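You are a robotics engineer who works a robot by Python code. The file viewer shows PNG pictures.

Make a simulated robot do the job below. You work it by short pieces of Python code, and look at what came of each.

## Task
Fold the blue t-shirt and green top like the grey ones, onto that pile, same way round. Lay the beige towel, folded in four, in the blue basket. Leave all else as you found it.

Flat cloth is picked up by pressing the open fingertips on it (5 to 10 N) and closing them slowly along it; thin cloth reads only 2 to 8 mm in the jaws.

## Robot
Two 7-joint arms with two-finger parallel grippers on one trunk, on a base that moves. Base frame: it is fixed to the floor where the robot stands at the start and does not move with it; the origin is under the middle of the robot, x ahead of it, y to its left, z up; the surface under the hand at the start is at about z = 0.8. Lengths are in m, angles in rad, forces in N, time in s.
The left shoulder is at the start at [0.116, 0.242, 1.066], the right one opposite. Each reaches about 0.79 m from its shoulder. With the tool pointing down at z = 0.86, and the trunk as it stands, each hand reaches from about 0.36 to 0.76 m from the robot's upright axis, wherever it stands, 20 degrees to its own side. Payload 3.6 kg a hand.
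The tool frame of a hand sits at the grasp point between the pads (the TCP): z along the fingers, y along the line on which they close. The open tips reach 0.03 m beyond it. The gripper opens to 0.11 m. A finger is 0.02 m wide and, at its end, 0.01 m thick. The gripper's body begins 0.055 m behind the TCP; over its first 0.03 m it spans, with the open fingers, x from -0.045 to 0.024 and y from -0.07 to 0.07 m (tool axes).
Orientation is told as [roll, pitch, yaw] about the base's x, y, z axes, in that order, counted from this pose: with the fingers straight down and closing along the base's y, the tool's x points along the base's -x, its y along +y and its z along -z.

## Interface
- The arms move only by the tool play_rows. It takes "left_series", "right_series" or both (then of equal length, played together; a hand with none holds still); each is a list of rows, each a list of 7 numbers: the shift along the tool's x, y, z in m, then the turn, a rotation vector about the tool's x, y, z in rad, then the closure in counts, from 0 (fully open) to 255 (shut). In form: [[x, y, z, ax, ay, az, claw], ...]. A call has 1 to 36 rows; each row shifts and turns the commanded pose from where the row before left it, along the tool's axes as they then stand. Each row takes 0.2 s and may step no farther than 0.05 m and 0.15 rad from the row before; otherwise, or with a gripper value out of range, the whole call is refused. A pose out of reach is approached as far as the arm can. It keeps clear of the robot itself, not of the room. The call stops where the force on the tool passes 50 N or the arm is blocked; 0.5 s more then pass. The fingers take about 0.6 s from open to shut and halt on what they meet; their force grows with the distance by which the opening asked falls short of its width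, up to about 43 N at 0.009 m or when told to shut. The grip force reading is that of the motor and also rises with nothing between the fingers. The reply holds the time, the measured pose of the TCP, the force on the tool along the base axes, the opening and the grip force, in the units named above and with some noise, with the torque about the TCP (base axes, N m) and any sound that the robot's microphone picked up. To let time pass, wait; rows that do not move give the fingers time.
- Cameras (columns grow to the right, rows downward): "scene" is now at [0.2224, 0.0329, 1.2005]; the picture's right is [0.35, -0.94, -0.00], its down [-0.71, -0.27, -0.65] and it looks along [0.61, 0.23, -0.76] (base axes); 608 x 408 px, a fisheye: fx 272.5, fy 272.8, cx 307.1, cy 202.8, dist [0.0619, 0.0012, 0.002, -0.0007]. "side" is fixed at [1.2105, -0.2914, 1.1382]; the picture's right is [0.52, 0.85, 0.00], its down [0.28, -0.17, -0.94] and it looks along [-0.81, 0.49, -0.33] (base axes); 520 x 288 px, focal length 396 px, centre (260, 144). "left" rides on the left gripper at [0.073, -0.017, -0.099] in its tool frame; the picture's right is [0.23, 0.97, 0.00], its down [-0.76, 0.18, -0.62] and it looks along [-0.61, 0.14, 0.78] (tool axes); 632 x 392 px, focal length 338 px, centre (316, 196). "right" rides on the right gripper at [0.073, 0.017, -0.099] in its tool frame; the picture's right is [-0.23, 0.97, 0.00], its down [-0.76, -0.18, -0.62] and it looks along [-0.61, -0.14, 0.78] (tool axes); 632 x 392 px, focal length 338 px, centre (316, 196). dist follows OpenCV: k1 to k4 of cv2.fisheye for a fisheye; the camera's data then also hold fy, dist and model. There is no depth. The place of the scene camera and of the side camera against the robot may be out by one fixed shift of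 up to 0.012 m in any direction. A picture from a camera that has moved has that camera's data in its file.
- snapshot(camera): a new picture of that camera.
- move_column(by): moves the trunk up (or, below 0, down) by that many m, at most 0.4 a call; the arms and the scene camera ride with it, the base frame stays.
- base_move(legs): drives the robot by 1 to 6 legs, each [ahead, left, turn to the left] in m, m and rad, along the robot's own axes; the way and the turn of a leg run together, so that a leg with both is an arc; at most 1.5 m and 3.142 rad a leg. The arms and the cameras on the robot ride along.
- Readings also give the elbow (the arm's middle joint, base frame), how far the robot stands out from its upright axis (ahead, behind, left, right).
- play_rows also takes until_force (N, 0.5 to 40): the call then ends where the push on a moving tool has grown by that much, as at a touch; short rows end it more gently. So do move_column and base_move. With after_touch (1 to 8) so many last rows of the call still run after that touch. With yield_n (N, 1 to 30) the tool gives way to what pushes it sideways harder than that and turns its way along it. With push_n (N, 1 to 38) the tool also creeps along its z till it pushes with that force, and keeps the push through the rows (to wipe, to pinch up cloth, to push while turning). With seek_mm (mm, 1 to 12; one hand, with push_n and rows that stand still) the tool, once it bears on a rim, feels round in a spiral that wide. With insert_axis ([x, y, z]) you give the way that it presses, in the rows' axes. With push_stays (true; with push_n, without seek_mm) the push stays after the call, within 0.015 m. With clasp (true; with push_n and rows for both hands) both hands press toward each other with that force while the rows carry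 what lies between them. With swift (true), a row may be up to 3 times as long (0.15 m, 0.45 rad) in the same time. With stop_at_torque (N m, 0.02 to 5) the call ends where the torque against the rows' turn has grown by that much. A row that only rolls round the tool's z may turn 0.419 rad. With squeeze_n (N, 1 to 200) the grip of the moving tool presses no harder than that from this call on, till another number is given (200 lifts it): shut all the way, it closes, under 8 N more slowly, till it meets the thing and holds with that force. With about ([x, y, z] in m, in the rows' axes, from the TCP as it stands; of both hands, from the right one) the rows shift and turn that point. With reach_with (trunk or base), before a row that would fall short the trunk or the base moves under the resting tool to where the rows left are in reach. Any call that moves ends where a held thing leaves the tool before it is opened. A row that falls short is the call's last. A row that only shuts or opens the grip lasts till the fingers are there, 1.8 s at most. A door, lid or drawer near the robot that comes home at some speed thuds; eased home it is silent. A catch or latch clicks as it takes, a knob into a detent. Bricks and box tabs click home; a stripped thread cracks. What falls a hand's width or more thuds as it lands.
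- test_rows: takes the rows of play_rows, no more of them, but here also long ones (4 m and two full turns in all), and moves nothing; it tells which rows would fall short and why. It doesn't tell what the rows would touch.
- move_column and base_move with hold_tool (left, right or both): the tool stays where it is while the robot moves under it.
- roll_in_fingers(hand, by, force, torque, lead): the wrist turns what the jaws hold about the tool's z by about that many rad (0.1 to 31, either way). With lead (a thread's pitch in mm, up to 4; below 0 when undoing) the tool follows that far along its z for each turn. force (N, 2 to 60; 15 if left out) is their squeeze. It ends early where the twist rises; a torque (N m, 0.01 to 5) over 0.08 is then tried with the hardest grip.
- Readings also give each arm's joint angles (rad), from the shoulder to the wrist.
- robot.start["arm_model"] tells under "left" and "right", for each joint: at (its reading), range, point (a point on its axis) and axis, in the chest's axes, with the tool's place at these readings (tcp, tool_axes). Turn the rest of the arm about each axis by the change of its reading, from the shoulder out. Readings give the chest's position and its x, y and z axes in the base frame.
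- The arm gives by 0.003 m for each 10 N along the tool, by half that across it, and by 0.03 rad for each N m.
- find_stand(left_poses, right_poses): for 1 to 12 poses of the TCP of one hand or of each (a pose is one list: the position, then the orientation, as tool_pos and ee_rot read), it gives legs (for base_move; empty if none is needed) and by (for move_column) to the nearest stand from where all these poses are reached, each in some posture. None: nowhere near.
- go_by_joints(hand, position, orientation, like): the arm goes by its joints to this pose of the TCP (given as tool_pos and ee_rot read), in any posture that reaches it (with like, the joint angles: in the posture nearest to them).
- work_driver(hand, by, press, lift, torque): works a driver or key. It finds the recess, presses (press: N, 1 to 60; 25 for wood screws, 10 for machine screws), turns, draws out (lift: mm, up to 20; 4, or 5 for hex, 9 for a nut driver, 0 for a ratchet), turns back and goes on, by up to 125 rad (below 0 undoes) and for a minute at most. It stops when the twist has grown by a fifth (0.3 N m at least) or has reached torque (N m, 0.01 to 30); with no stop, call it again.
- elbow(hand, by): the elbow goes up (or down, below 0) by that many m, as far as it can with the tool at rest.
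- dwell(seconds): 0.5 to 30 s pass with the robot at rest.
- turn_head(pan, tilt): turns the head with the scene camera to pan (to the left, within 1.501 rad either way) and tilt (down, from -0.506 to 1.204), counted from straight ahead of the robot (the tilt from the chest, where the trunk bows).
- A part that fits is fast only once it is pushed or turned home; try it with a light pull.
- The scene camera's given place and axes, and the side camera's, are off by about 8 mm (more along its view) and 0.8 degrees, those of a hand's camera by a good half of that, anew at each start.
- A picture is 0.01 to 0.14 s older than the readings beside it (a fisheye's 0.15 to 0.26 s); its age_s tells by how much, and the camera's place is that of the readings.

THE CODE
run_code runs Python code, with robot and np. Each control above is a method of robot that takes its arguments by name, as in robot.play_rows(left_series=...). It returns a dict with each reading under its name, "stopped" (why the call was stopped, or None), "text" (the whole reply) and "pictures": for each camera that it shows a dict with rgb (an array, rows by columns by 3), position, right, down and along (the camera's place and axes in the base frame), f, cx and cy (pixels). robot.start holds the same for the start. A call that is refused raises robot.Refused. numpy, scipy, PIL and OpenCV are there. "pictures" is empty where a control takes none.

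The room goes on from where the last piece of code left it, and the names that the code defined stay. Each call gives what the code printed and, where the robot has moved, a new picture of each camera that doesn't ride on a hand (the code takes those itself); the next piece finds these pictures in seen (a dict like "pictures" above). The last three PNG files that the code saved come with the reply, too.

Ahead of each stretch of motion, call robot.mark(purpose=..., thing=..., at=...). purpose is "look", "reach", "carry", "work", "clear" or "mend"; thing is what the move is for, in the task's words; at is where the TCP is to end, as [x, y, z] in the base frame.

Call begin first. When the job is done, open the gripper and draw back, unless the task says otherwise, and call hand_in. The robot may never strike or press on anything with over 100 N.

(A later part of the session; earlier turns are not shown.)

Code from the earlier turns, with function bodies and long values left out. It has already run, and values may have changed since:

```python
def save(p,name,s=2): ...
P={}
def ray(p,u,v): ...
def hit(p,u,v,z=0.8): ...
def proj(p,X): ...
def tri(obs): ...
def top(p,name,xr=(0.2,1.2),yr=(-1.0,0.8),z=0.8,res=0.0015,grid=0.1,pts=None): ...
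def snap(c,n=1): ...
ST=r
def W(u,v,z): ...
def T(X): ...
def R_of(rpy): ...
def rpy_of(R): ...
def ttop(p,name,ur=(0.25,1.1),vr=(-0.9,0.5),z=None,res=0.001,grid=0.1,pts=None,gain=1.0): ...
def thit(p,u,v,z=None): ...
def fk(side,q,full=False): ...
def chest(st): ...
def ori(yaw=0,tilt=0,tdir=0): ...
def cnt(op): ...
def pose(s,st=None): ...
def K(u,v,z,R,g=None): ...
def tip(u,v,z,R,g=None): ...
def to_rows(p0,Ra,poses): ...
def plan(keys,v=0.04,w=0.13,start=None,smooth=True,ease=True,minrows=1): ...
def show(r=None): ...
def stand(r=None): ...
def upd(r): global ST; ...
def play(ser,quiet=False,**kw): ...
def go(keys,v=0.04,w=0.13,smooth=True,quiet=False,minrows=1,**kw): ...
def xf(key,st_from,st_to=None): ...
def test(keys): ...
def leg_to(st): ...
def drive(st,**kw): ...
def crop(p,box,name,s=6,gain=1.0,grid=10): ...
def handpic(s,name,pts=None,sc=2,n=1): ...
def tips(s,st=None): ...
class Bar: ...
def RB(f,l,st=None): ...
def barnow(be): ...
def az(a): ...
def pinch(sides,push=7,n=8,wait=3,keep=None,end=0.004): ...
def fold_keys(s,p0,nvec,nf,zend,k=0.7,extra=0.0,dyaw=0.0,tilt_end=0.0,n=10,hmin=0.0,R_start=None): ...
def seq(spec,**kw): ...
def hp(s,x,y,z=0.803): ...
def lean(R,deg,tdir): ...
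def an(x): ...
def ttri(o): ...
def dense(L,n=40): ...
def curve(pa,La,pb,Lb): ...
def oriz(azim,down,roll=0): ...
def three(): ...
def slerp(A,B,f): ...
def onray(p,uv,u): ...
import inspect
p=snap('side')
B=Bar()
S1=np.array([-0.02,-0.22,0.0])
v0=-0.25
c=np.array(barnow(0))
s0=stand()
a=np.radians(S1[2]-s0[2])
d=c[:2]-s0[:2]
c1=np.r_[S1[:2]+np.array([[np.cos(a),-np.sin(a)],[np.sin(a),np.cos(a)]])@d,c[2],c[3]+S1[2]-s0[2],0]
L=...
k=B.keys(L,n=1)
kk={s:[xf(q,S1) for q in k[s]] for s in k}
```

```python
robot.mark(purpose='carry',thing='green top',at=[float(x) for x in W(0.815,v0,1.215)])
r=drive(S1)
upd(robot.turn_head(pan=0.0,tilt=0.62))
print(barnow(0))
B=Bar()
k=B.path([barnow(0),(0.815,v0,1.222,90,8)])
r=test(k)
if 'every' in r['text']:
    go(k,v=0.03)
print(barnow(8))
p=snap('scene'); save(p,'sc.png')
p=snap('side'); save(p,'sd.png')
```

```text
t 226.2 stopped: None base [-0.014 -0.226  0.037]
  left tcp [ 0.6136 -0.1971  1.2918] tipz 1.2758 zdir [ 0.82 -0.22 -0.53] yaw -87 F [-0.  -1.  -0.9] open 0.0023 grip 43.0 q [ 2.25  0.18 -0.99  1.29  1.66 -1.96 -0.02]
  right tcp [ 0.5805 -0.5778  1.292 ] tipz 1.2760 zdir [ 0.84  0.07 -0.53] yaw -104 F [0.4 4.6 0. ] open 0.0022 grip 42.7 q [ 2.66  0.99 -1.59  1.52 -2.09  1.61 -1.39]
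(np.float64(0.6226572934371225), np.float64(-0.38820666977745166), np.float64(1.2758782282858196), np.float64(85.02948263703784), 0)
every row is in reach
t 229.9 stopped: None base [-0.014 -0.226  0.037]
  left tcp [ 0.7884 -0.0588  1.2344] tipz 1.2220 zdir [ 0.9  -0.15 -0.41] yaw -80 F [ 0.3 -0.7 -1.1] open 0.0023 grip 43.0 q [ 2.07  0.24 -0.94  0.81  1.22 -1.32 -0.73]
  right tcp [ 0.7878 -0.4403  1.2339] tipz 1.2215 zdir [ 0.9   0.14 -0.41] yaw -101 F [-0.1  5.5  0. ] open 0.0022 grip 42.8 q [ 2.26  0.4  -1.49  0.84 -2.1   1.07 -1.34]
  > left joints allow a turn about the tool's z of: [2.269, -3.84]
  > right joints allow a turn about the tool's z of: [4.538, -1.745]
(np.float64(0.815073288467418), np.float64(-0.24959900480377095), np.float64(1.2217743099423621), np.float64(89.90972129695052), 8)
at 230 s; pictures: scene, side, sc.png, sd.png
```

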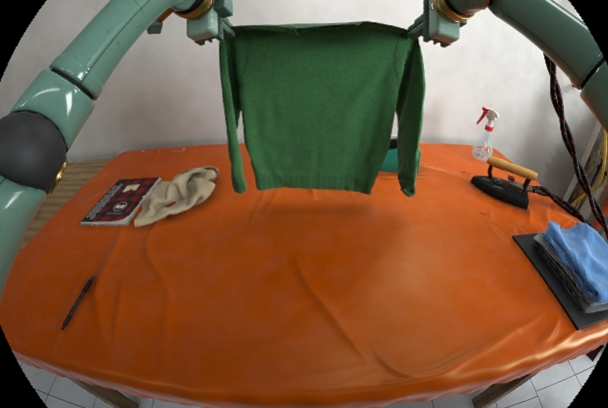

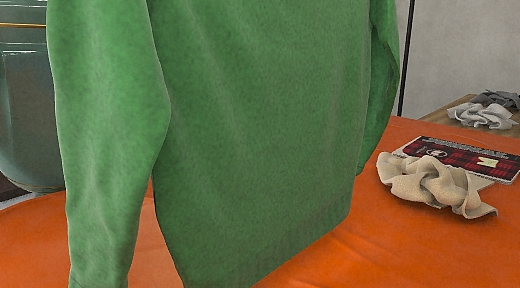

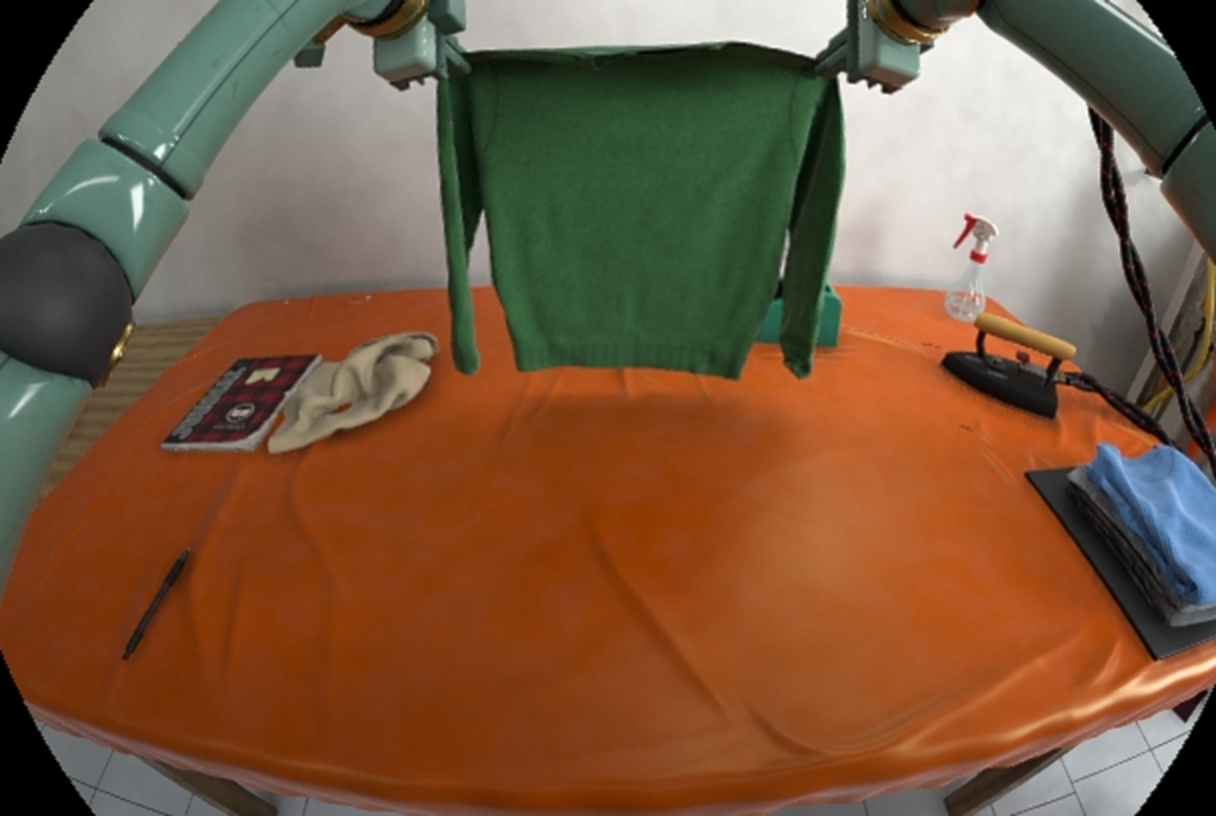

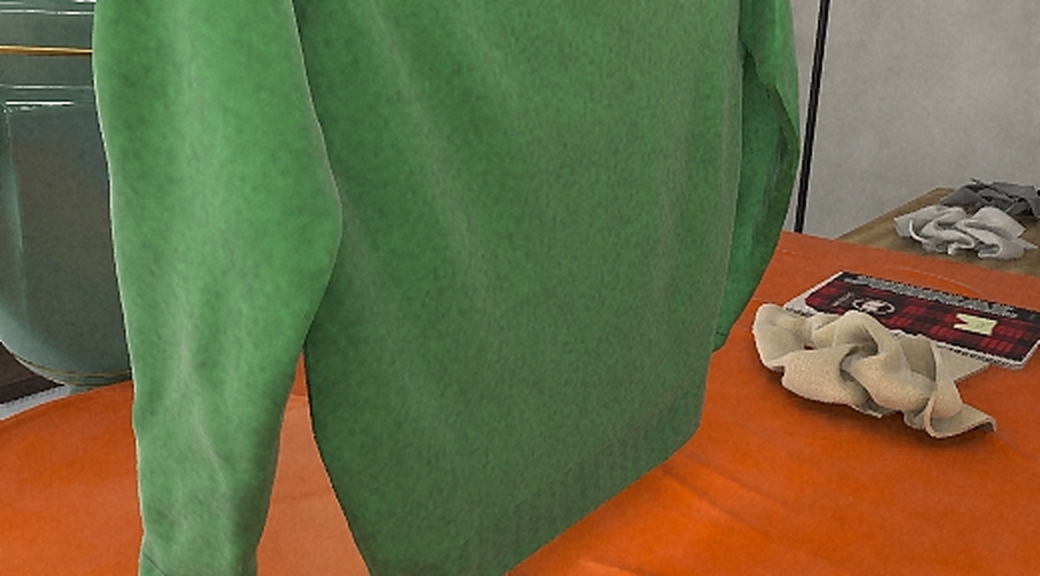

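```python
robot.mark(purpose='carry',thing='green top',at=[float(x) for x in W(0.42,v0,0.85)])
L=[barnow(8),(0.785,v0,1.168,90,6),(0.685,v0,1.075,90,-2),(0.585,v0,0.98,90,-12),(0.485,v0,0.888,90,-26),(0.425,v0,0.832,90,-38)]
k=B.path(L)
r=test(k)
if 'every' in r['text']:
    go(k,v=0.026)
print(barnow(-38))
p=snap('scene',2); save(p,'sc.png'); P['g_laid']=p
ttop(p,'tt.png',ur=(0.3,0.95),vr=(-0.65,0.15),res=0.0008,z=0.803)
p=snap('side'); save(p,'sd.png')
```

```text
every row is in reach
t 235.1 stopped: None base [-0.014 -0.226  0.037]
  left tcp [ 0.4144 -0.0601  0.8593] tipz 0.8314 zdir [ 0.33 -0.16 -0.93] yaw -85 F [ 0.5 -1.   0. ] open 0.0025 grip 42.8 q [ 1.48  0.93 -1.29  2.46  1.68 -1.86  0.55]
  right tcp [ 0.4158 -0.4421  0.86  ] tipz 0.8320 zdir [ 0.33  0.14 -0.93] yaw -95 F [0.  2.3 0.5] open 0.0023 grip 43.0 q [ 1.98  1.14 -1.84  2.47 -2.38  1.45 -0.53]
  > left joints allow a turn about the tool's z of: [3.491, -2.443]
  > right joints allow a turn about the tool's z of: [4.014, -2.793]
(np.float64(0.42502548793416717), np.float64(-0.25134592642858306), np.float64(0.8316982004055287), np.float64(90.221403770858), -38)
at 236 s; pictures: scene, side, sc.png, tt.png, sd.png
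```

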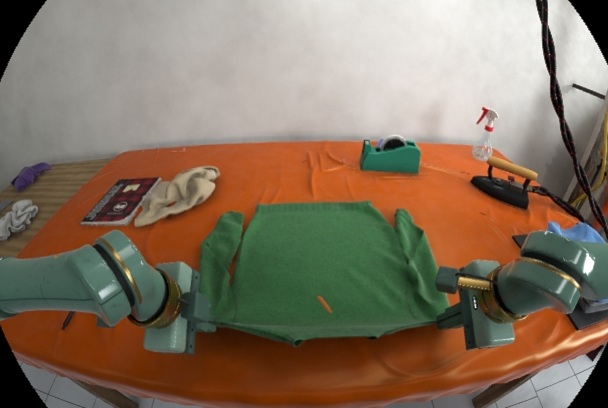

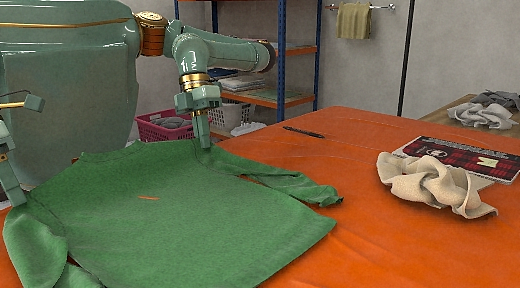

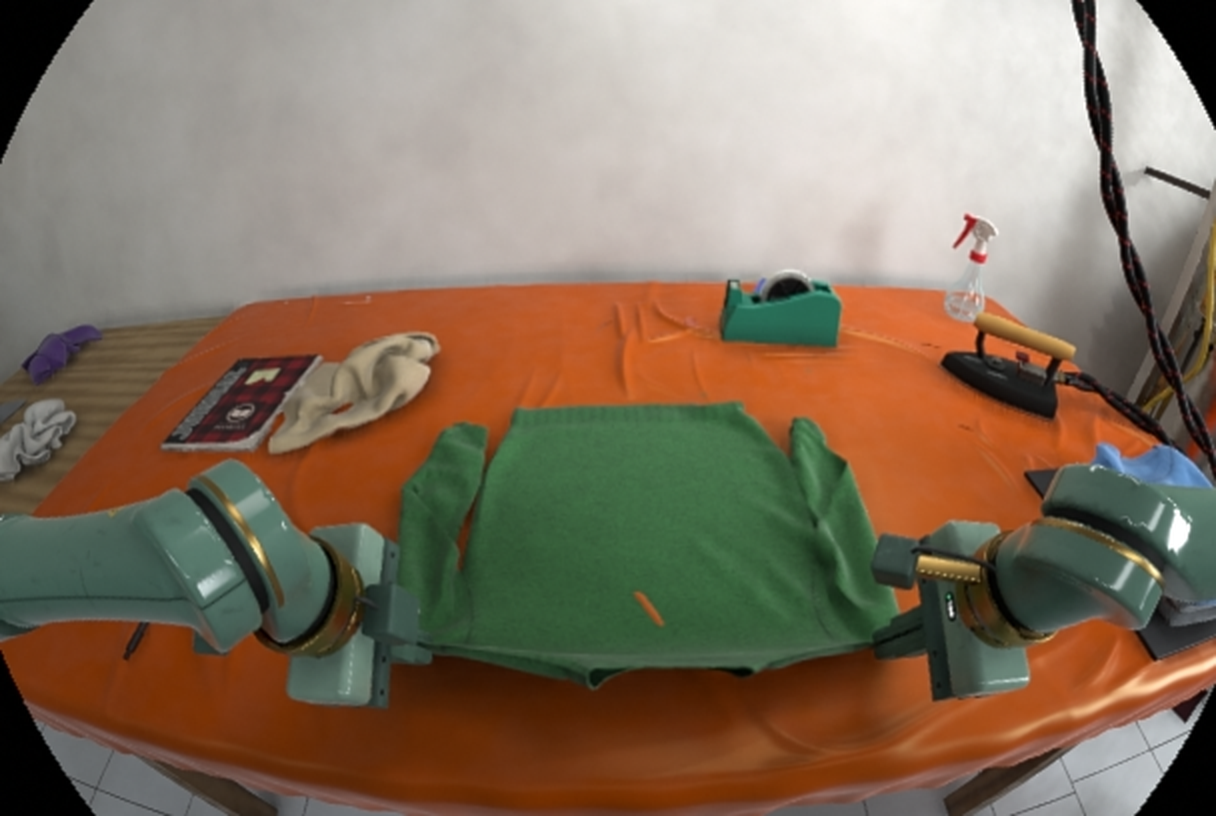

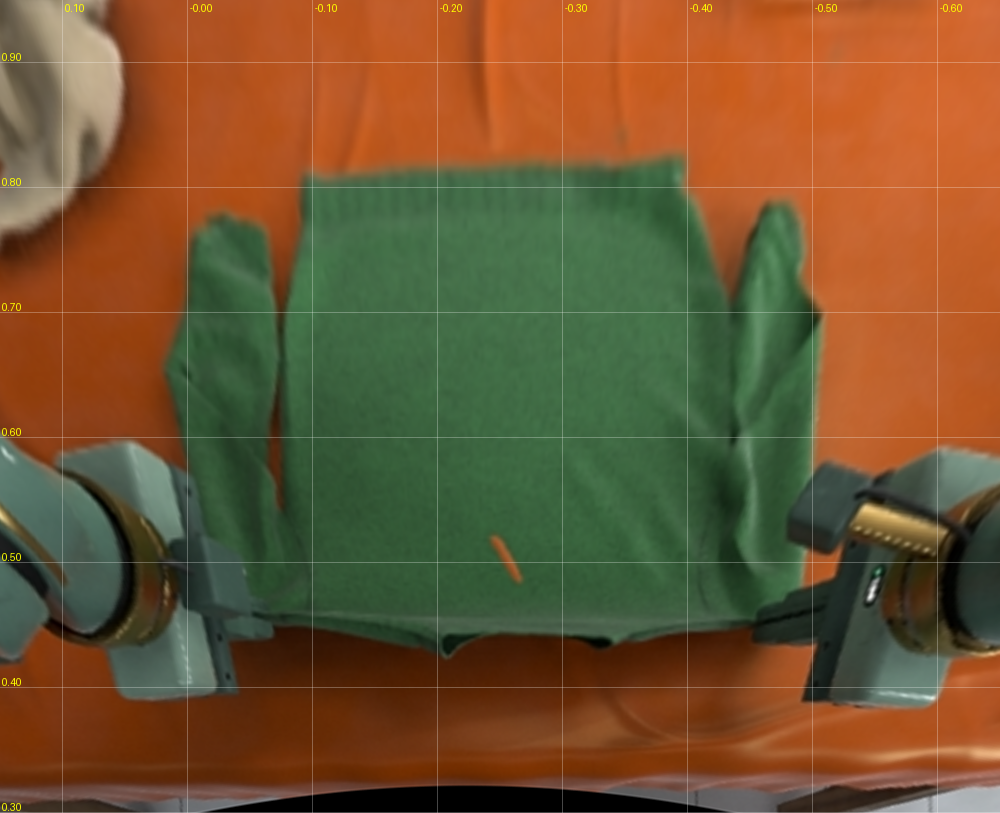

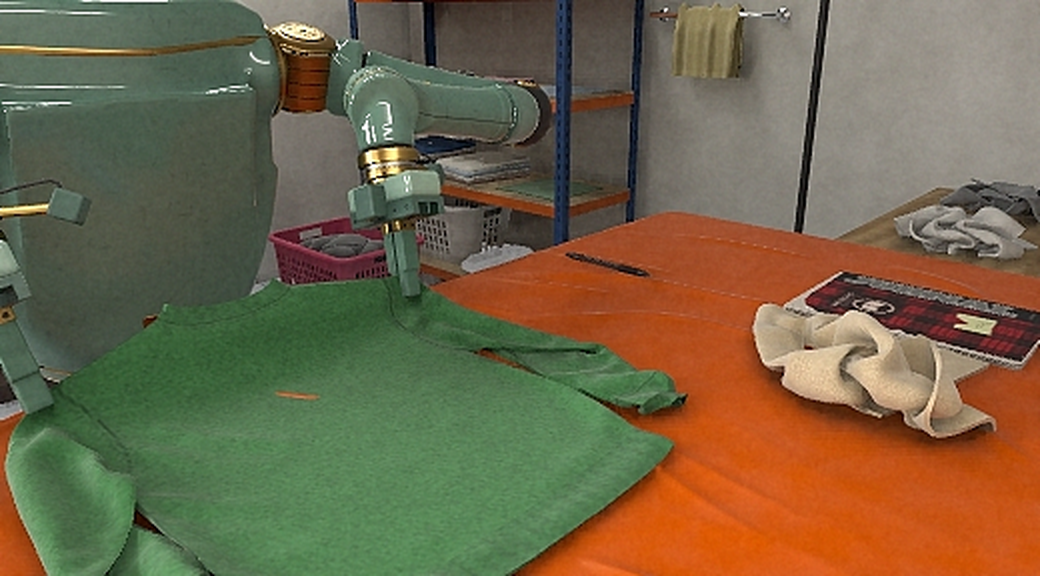

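```python
robot.mark(purpose='clear',thing='green top',at=[float(x) for x in W(0.44,v0,0.98)])
K={}
for s,sg in (('left',1),('right',-1)):
    t=tips(s); R0=pose(s)[1]
    Ra=lean(R0,-8,0); Rb=lean(R0,-16,0); Rc=lean(R0,-20,0)
    print(s,T(Ra[:,2]).round(2),T(Rb[:,2]).round(2),T(Rc[:,2]).round(2))
    g=cnt(0.024)
    K[s]=[tip(0.418,t[1],0.819,Ra,255),tip(0.414,t[1],0.815,Ra,255),tip(0.414,t[1],0.815,Ra,g),tip(0.402,t[1],0.814,Rb,g),tip(0.386,t[1],0.815,Rc,g),
          tip(0.382,t[1],0.835,Rc,g),tip(0.39,t[1]+sg*0.005,0.875,Rc,g),tip(0.405,t[1]+sg*0.012,0.915,Rc,cnt(0.035)),tip(0.42,t[1]+sg*0.02,0.945,Rc,cnt(0.045))]
r=test(K)
```

```text
left [ 0.2  -0.16 -0.97] [ 0.06 -0.16 -0.99] [-0.01 -0.16 -0.99]
right [ 0.1  -0.22 -0.97] [-0.04 -0.22 -0.98] [-0.11 -0.22 -0.97]
left hand would fall short: row 8, 9 (row 8: joint 4 at its end (1 is at the shoulder); short by 0.028 m and 0.0 rad; the last pose is in reach with the trunk moved by 0.1 m; with reach_with the robot looks for a place from which the rows are in reach)
right hand would fall short: row 5, 6, 7, 8, 9 (row 5: joint 4 at its end (1 is at the shoulder); short by 0.006 m and 0.052 rad; the last pose is in reach with the trunk moved by 0.2 m; with reach_with the robot looks for a place from which the rows are in reach)
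at 236 s; pictures: scene, side
```

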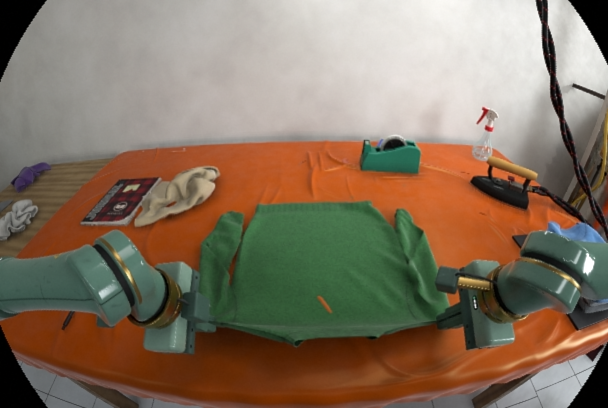

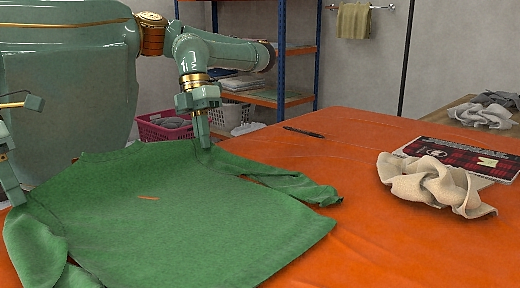

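```python
for s in ('left','right'):
    print(ST[s+'_ee_rot'],ST[s+'_tool_pos'],T(pose(s)[1][:,2]).round(3),tips(s))
    print(T(lean(pose(s)[1],-8,0)[:,2]).round(3))
show()
```

```text
[0.333, -0.175, -1.298] [0.4166, 0.0419, 0.8593] [ 0.175 -0.434 -0.884] [ 0.4196 -0.0732  0.8328]
[ 0.051 -0.434 -0.899]
[0.334, 0.159, -1.354] [0.5104, -0.3284, 0.86] [ 0.16  -0.13  -0.979] [ 0.4206 -0.446   0.8306]
[ 0.023 -0.13  -0.991]
t 235.1 stopped: None base [-0.014 -0.226  0.037]
  left tcp [ 0.4144 -0.0601  0.8593] tipz 0.8328 zdir [ 0.18 -0.43 -0.88] yaw 114 F [ 0.5 -1.   0. ] open 0.0025 grip 42.8 q [ 1.48  0.93 -1.29  2.46  1.68 -1.86  0.55]
  right tcp [ 0.4158 -0.4421  0.86  ] tipz 0.8306 zdir [ 0.16 -0.13 -0.98] yaw 111 F [0.  2.3 0.5] open 0.0023 grip 43.0 q [ 1.98  1.14 -1.84  2.47 -2.38  1.45 -0.53]
  > left joints allow a turn about the tool's z of: [3.491, -2.443]
  > right joints allow a turn about the tool's z of: [4.014, -2.793]
at 236 s; pictures: none, as the robot has not moved
```

```python
R0=np.diag([-1.,1.,-1.])
show()
import types
used=set()
for n_,f in list(globals().items()):
    if isinstance(f,types.FunctionType) and f.__globals__ is globals():
        def names(co):
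            o=set(co.co_names)
            for c_ in co.co_consts:
                if isinstance(c_,types.CodeType): o|=names(c_)
            return o
        used|={x for x in names(f.__code__) if x in globals() and not callable(globals()[x]) and not isinstance(globals()[x],types.ModuleType)}
print(used)
K={}
for s,sg in (('left',1),('right',-1)):
    t=tips(s); Rn=pose(s)[1]
    Ra=lean(Rn,-8,0); Rb=lean(Rn,-16,0); Rc=lean(Rn,-22,0)
    print(s,T(Ra[:,2]).round(2),T(Rb[:,2]).round(2),T(Rc[:,2]).round(2))
    g=cnt(0.024)
    K[s]=[tip(0.418,t[1],0.819,Ra,255),tip(0.414,t[1],0.815,Ra,255),tip(0.414,t[1],0.815,Ra,g),tip(0.402,t[1],0.814,Rb,g),tip(0.386,t[1],0.815,Rc,g),
          tip(0.382,t[1],0.835,Rc,g),tip(0.39,t[1]+sg*0.005,0.875,Rc,g),tip(0.405,t[1]+sg*0.012,0.915,Rc,cnt(0.035)),tip(0.42,t[1]+sg*0.02,0.945,Rc,cnt(0.045))]
r=test(K)
```

```text
t 235.1 stopped: None base [-0.014 -0.226  0.037]
  left tcp [ 0.4144 -0.0601  0.8593] tipz 0.8314 zdir [ 0.33 -0.16 -0.93] yaw -85 F [ 0.5 -1.   0. ] open 0.0025 grip 42.8 q [ 1.48  0.93 -1.29  2.46  1.68 -1.86  0.55]
  right tcp [ 0.4158 -0.4421  0.86  ] tipz 0.8320 zdir [ 0.33  0.14 -0.93] yaw -95 F [0.  2.3 0.5] open 0.0023 grip 43.0 q [ 1.98  1.14 -1.84  2.47 -2.38  1.45 -0.53]
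  > left joints allow a turn about the tool's z of: [3.491, -2.443]
  > right joints allow a turn about the tool's z of: [4.014, -2.793]
{'robot', 'A_', 'ZT', 'ST', 'RT', 'P', 'Z', 'SIDES', 'GR', 'AM', 'N_', 'R0', 'TH'}
left [ 0.2  -0.16 -0.97] [ 0.06 -0.16 -0.99] [-0.04 -0.16 -0.99]
right [ 0.2   0.14 -0.97] [ 0.06  0.14 -0.99] [-0.04  0.14 -0.99]
every row is in reach
at 236 s; pictures: scene, side
```

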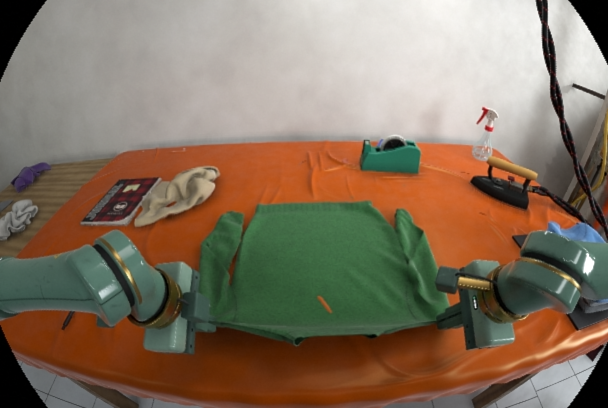

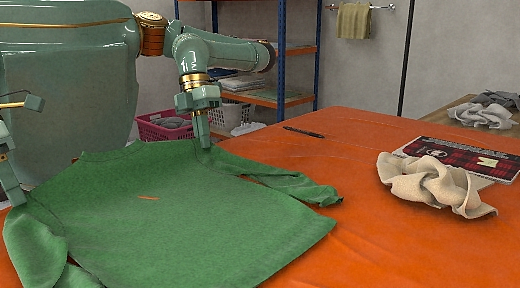

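```python
r=seq(K)
p=snap('scene',2); save(p,'sc.png'); P['g_laid']=p
ttop(p,'tt.png',ur=(0.3,0.95),vr=(-0.65,0.15),res=0.0008,z=0.803)
p=snap('side'); save(p,'sd.png')
```

```text
t 243.6 stopped: None base [-0.014 -0.226  0.037]
  left tcp [ 0.4217 -0.0407  0.975 ] tipz 0.9454 zdir [-0.04 -0.15 -0.99] yaw -85 F [0. 0. 0.] open 0.0449 grip 0.0 q [ 1.92  0.9  -1.31  2.13  2.57 -2.08  0.5 ]
  right tcp [ 0.4213 -0.4621  0.9745] tipz 0.9448 zdir [-0.04  0.14 -0.99] yaw -95 F [-0.1 -0.1  0.6] open 0.0447 grip 0.0 q [ 2.26  1.07 -1.72  2.13 -1.78  1.87 -1.02]
  > left joints allow a turn about the tool's z of: [4.014, -3.316]
  > right joints allow a turn about the tool's z of: [4.014, -1.92]
at 244 s; pictures: scene, side, sc.png, tt.png, sd.png
```

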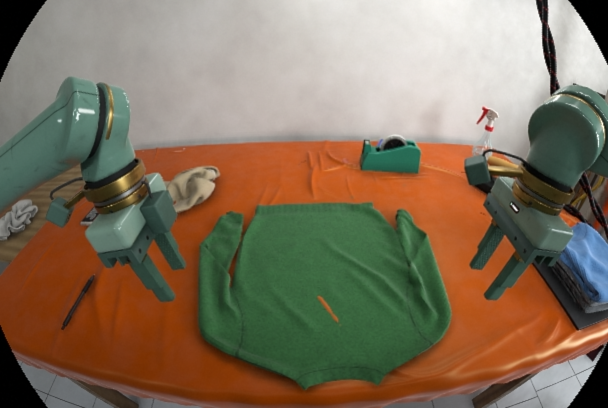

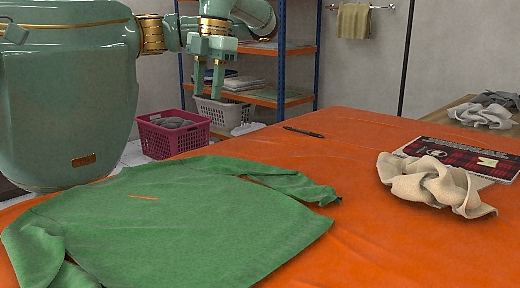

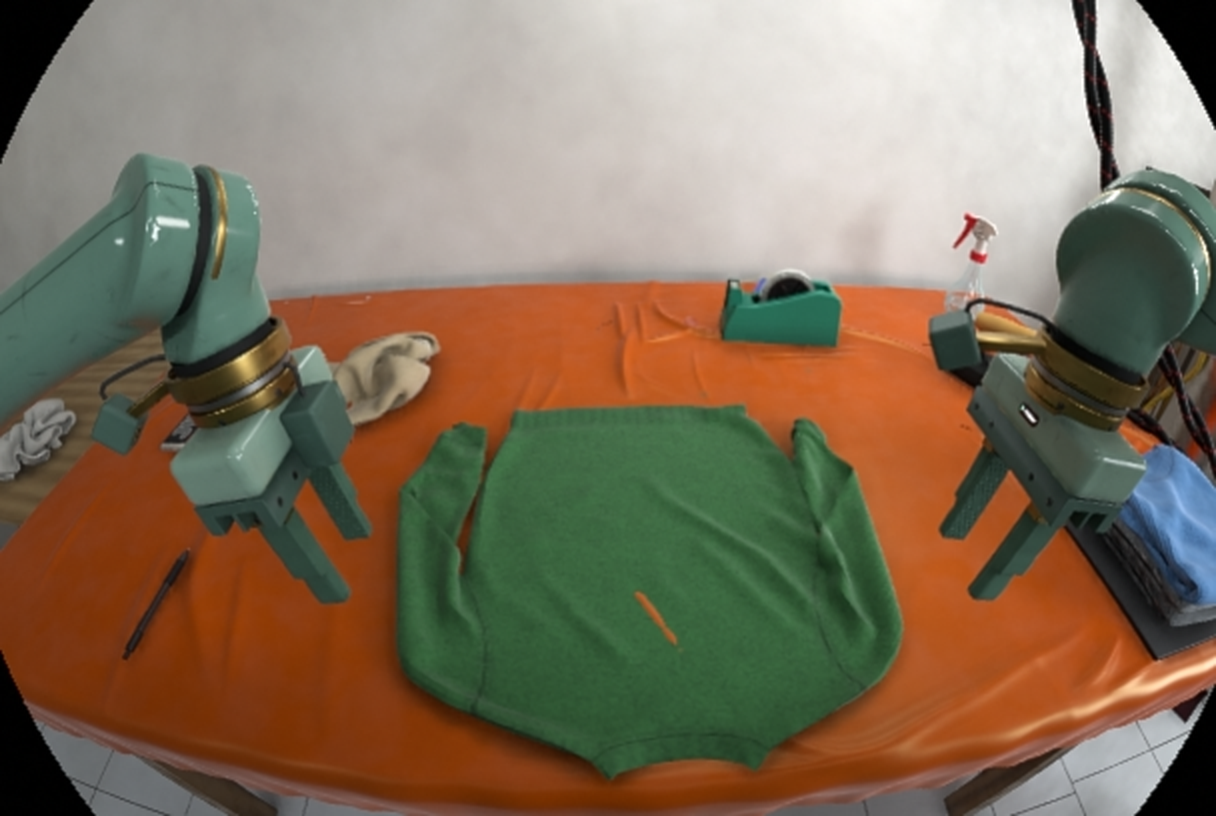

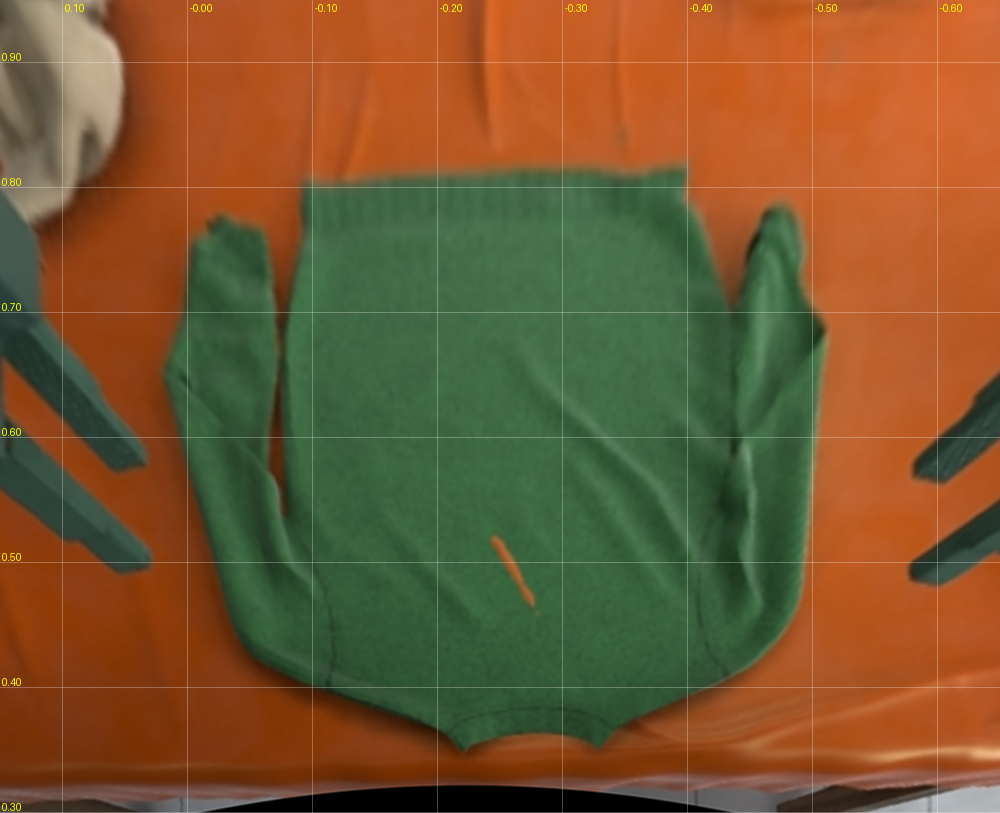

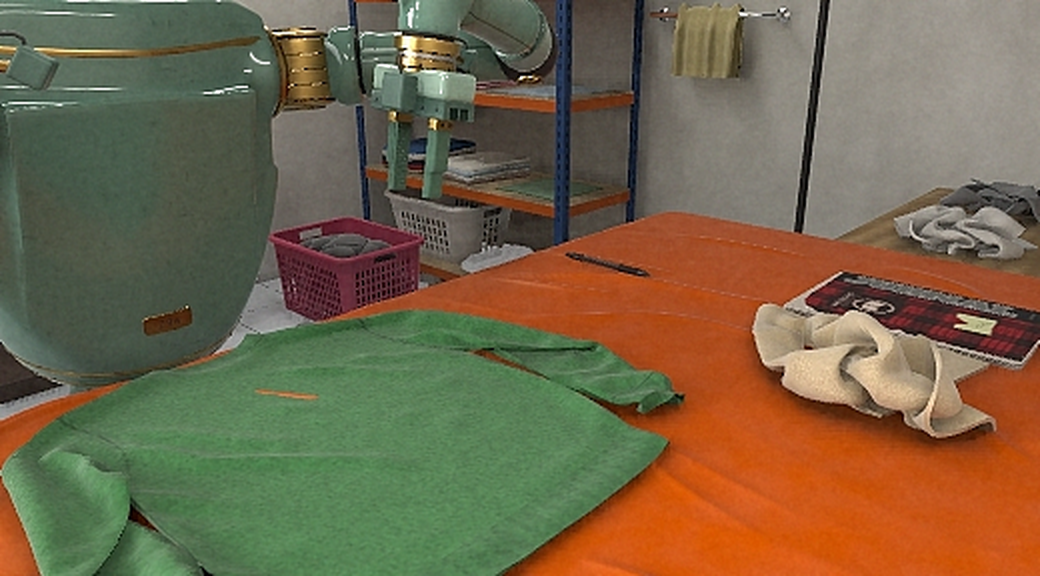

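```python
GO=np.array([0.36,-0.275]); GA=np.radians(3.6)
ga=np.array([np.cos(GA),np.sin(GA)]); gn=np.array([-np.sin(GA),np.cos(GA)])
def G(a,n): return GO+a*ga+n*gn
def Gi(p): d=np.array(p[:2])-GO; return np.array([d@ga,d@gn])
for nm,q in dict(colL=(0.349,-0.222),colR=(0.352,-0.330),shL=(0.399,-0.112),shR=(0.408,-0.431),apL=(0.535,-0.078),apR=(0.55,-0.435),hL=(0.803,-0.093),hR=(0.818,-0.40),capL=(0.445,-0.042),capR=(0.45,-0.482)).items(): print(nm,Gi(q).round(3))
S2=np.array([0.08,-0.21,0.0])
KL=[tip(0.78,-0.107,0.87,ori(4,14,0)),tip(0.78,-0.107,0.805,ori(4,14,0)),tip(0.783,-0.16,0.85,ori(4,18,0)),tip(0.787,-0.205,0.815,ori(4,22,0))]
KR=[tip(0.45,-0.055,0.87,ori(-170,6,100)),tip(0.45,-0.055,0.805,ori(-170,6,100)),tip(0.455,-0.17,0.89,ori(-176,12,94)),tip(0.462,-0.295,0.82,ori(-183,25,94))]
r=test({'left':[xf(q,S2) for q in KL],'right':[xf(q,S2) for q in KR]})
```

```text
colL [-0.008  0.054]
colR [-0.011 -0.054]
shL [0.049 0.16 ]
shR [ 0.038 -0.159]
apL [0.187 0.186]
apR [ 0.18  -0.172]
hL [0.454 0.154]
hR [ 0.449 -0.154]
capL [0.099 0.227]
capR [ 0.077 -0.212]
every row is in reach
at 244 s; pictures: scene, side
```

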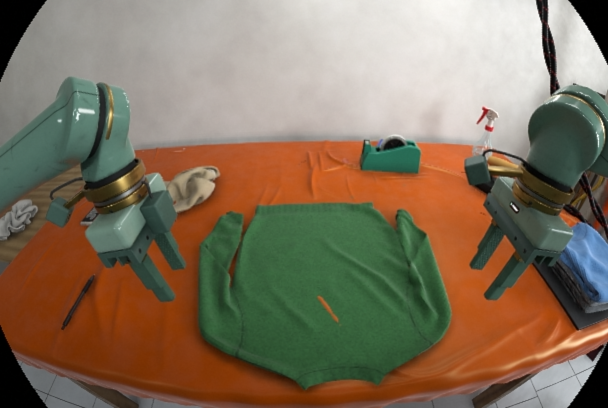

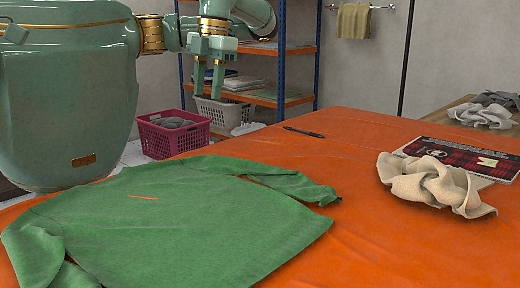

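```python
robot.mark(purpose='reach',thing='green top',at=[float(x) for x in W(0.78,-0.107,0.89)])
r=drive(S2,)
upd(robot.turn_head(pan=0.0,tilt=0.85))
g=cnt(0.045)
K={'left':[tip(0.68,-0.06,0.92,ori(-35,8,0),g),tip(0.775,-0.107,0.862,ori(4,14,0),g)],
   'right':[tip(0.48,-0.25,0.92,ori(-135,6,100),g),tip(0.45,-0.057,0.865,ori(-170,6,100),g)]}
r=test(K)
if 'every' in r['text']: go(K,v=0.045,w=0.145)
handpic('left','hl.png',[(0.78,-0.107,0.802),(0.803,-0.093,0.802)])
handpic('right','hr.png',[(0.45,-0.057,0.805),(0.399,-0.112,0.803)])
p=snap('scene',2); save(p,'sc.png')
```

```text
t 245.4 stopped: None base [ 0.073 -0.21  -0.02 ]
  left tcp [ 0.5172 -0.0268  0.9744] tipz 0.9448 zdir [-0.04 -0.15 -0.99] yaw -85 F [ 0.2 -0.1  0. ] open 0.0449 grip 0.3 q [ 1.92  0.9  -1.31  2.13  2.57 -2.08  0.5 ]
  right tcp [ 0.5158 -0.4478  0.9745] tipz 0.9448 zdir [-0.04  0.14 -0.99] yaw -95 F [-0.1 -0.5  0.6] open 0.0447 grip 0.1 q [ 2.26  1.06 -1.72  2.13 -1.78  1.87 -1.02]
every row is in reach
t 250.0 stopped: None base [ 0.073 -0.21  -0.02 ]
  left tcp [ 0.7683 -0.1069  0.8913] tipz 0.8622 zdir [ 0.24 -0.   -0.97] yaw 4 F [0.  0.1 0.2] open 0.0449 grip 0.1 q [ 1.87  0.27 -1.58  1.09  1.93 -1.69  1.42]
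  right tcp [ 0.4508 -0.0603  0.8946] tipz 0.8648 zdir [-0.02  0.1  -0.99] yaw -170 F [ 0.2 -0.   0.5] open 0.0447 grip 0.1 q [ 1.94 -0.18 -1.58  1.64 -2.02  1.72  1.11]
  > left joints allow a turn about the tool's z of: [4.363, -1.92]
  > right joints allow a turn about the tool's z of: [2.269, -4.189]
at 250 s; pictures: scene, side, hl.png, hr.png, sc.png
```

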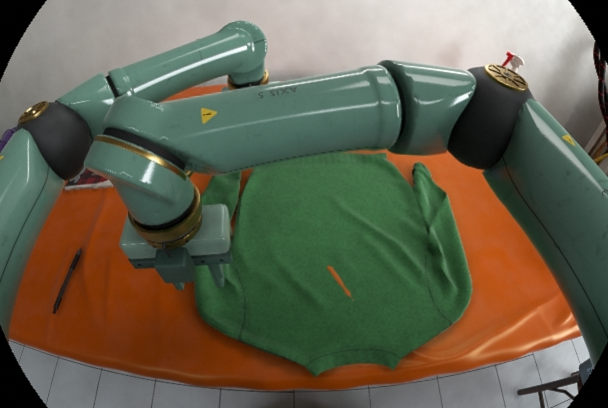

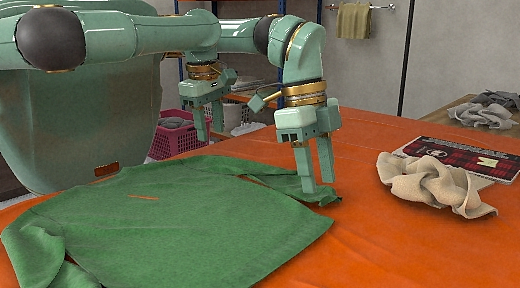

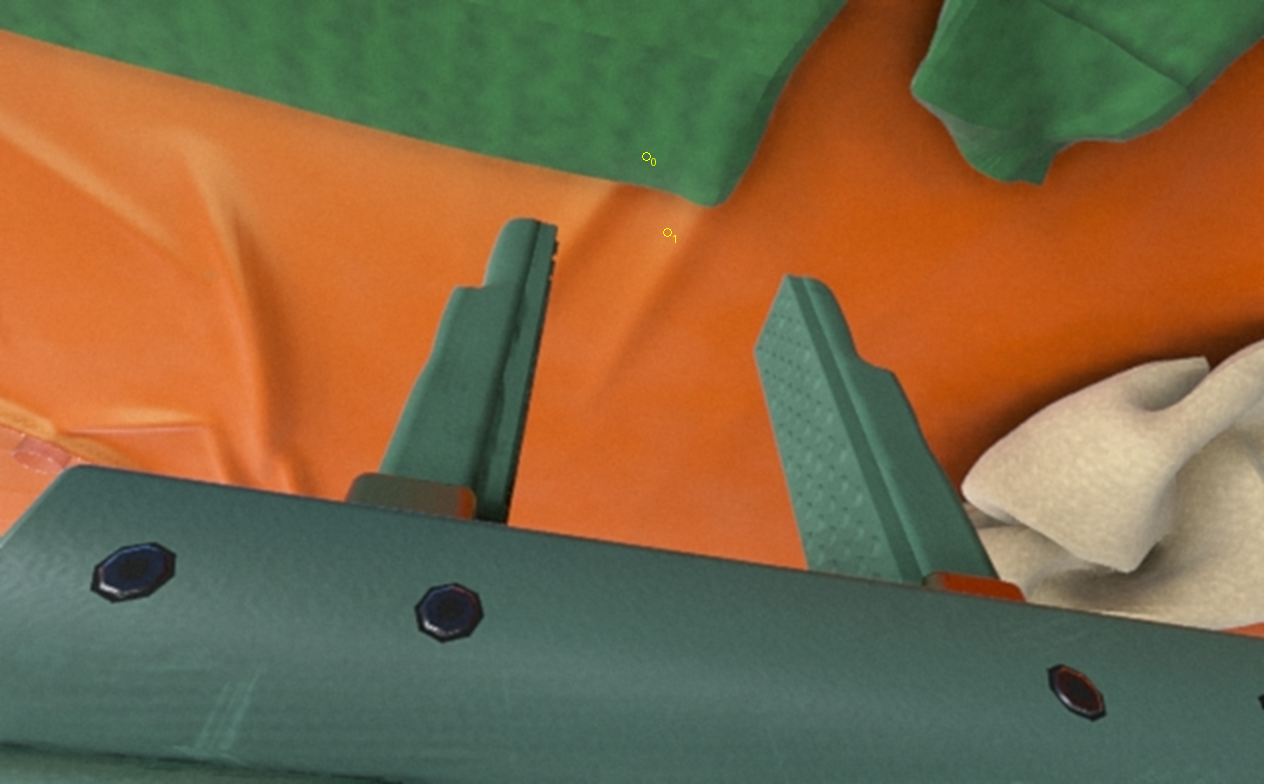

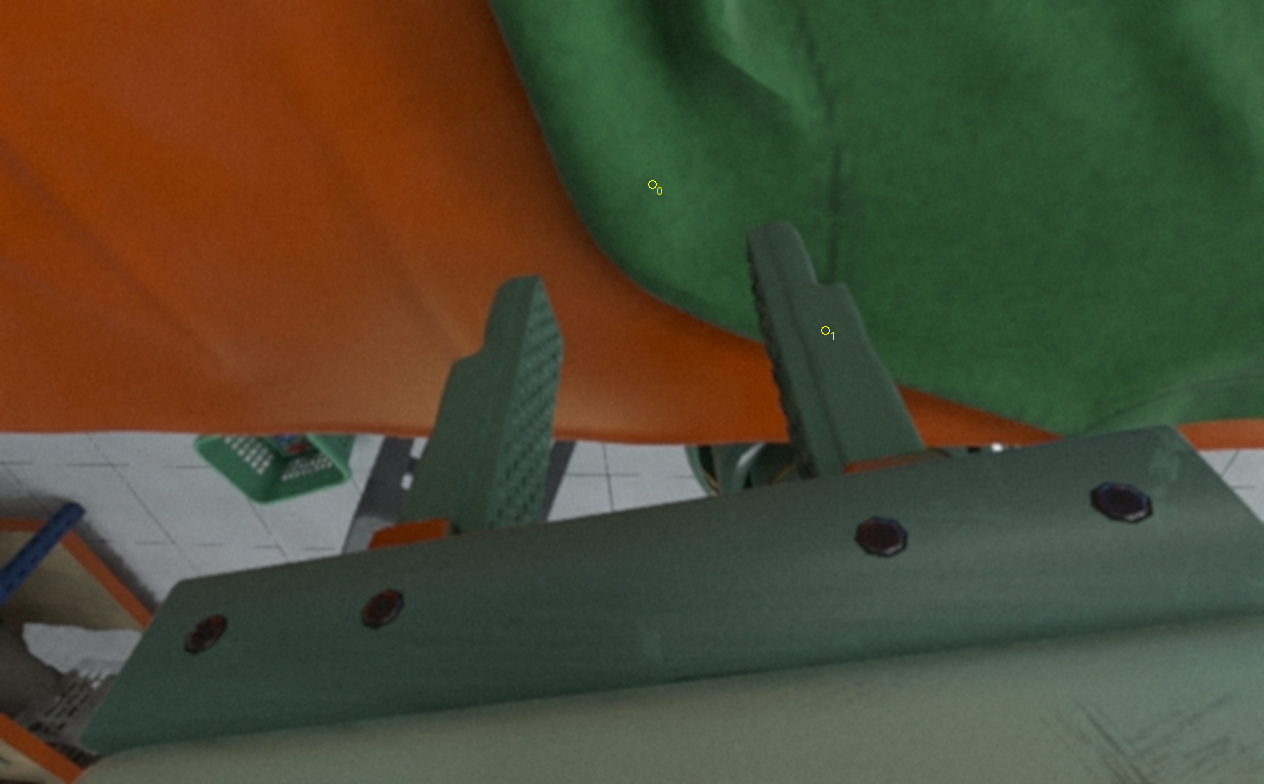

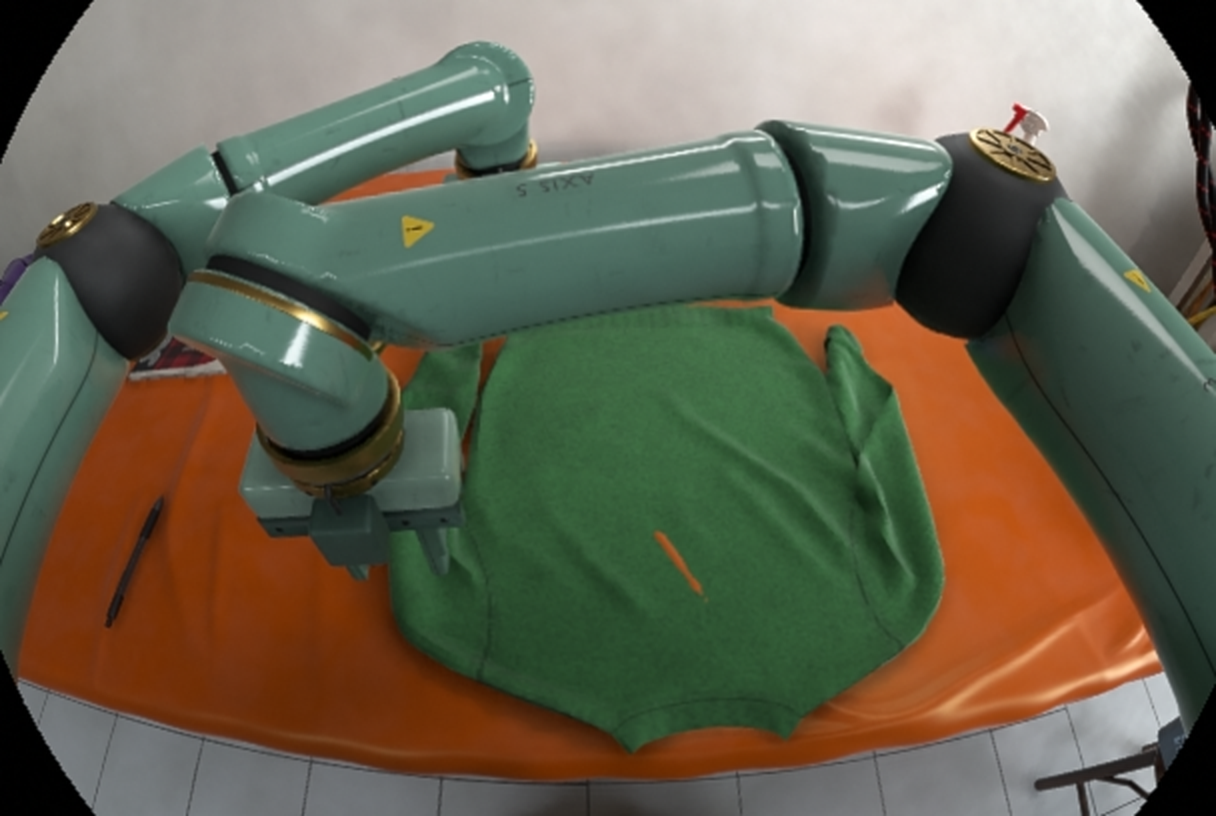

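```python
for nm,(x,y) in dict(corner=(718,206),hem1=(400,135),hem2=(10,33),side1=(775,110),side2=(843,5),cuffA=(912,92),cuffB=(1043,183),cuffC=(1190,103)).items():
    q=hp('left',x,y,0.803); print(nm,q.round(3),Gi(q).round(3))
for nm,(x,y) in dict(e0=(492,3),e1=(540,125),e2=(575,212),e3=(610,260),e4=(660,298),e5=(755,343),seam=(835,260),seam2=(835,150),col=(1065,437)).items():
    q=hp('right',x,y,0.808); print(nm,q.round(3),Gi(q).round(3))
ps=snap('scene',2)
for nm,(x,y) in dict(colL=(634,752),colR=(790,738),shL=(483,681),shR=(903,648),hR=(771,309)).items():
    q=thit(ps,x/2-.25,y/2-.25,0.803); print(nm,q.round(3),Gi(q).round(3))
```

```text
corner [ 0.788 -0.082  0.803] [0.439 0.165]
hem1 [ 0.796 -0.174  0.803] [0.441 0.074]
hem2 [ 0.8   -0.271  0.803] [ 0.439 -0.024]
side1 [ 0.756 -0.08   0.803] [0.407 0.17 ]
side2 [ 0.728 -0.076  0.803] [0.38  0.175]
cuffA [ 0.741 -0.05   0.803] [0.394 0.201]
cuffB [ 0.751 -0.002  0.803] [0.408 0.248]
cuffC [0.722 0.014 0.803] [0.379 0.266]
e0 [ 0.498 -0.02   0.808] [0.153 0.246]
e1 [ 0.468 -0.027  0.808] [0.124 0.24 ]
e2 [ 0.443 -0.034  0.808] [0.098 0.235]
e3 [ 0.427 -0.044  0.808] [0.082 0.227]
e4 [ 0.414 -0.059  0.808] [0.067 0.213]
e5 [ 0.397 -0.089  0.808] [0.048 0.183]
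seam [ 0.427 -0.111  0.808] [0.078 0.16 ]
seam2 [ 0.46  -0.106  0.808] [0.111 0.162]
col [ 0.359 -0.197  0.808] [0.004 0.077]
colL [ 0.348 -0.223  0.803] [-0.009  0.053]
colR [ 0.351 -0.331  0.803] [-0.012 -0.055]
shL [ 0.395 -0.116  0.803] [0.045 0.157]
shR [ 0.408 -0.432  0.803] [ 0.038 -0.159]
hR [ 0.808 -0.397  0.803] [ 0.44 -0.15]
at 250 s; pictures: none, as the robot has not moved
```

```python
robot.mark(purpose='reach',thing='green top',at=[float(x) for x in W(0.771,-0.096,0.835)])
gl=cnt(0.040); gr=cnt(0.046)
Rl=ori(3,13,3); Rr=ori(-163,0,0)
yr=np.array([-np.sin(np.radians(17)),np.cos(np.radians(17))])
cr=np.array([0.449,-0.033])+yr*(0.006-0.023)
K={'left':[tip(0.769,-0.096,0.83,Rl,gl),tip(0.770,-0.096,0.807,Rl,gl)],
   'right':[tip(*cr,0.835,Rr,gr),tip(*cr,0.808,Rr,gr)]}
r=test(K)
if 'every' in r['text']:
    go(K,v=0.025,w=0.1)
    handpic('left','hl.png'); handpic('right','hr.png')
```

```text
every row is in reach
t 251.3 stopped: None base [ 0.073 -0.21  -0.02 ]
  left tcp [ 0.7629 -0.0968  0.8363] tipz 0.8071 zdir [ 0.22  0.01 -0.97] yaw 3 F [0.1 0.2 0.1] open 0.0408 grip 0.1 q [ 1.78  0.29 -1.6   1.1   1.84 -1.62  1.39]
  right tcp [ 0.4549 -0.0497  0.8374] tipz 0.8074 zdir [-0.  0. -1.] yaw -163 F [-0.2 -0.3  0.4] open 0.0447 grip 0.1 q [ 1.89 -0.29 -1.72  1.5  -2.03  1.69  0.97]
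  > left joints allow a turn about the tool's z of: [4.363, -1.92]
  > right joints allow a turn about the tool's z of: [2.443, -4.014]
at 251 s; pictures: scene, side, hl.png, hr.png
```

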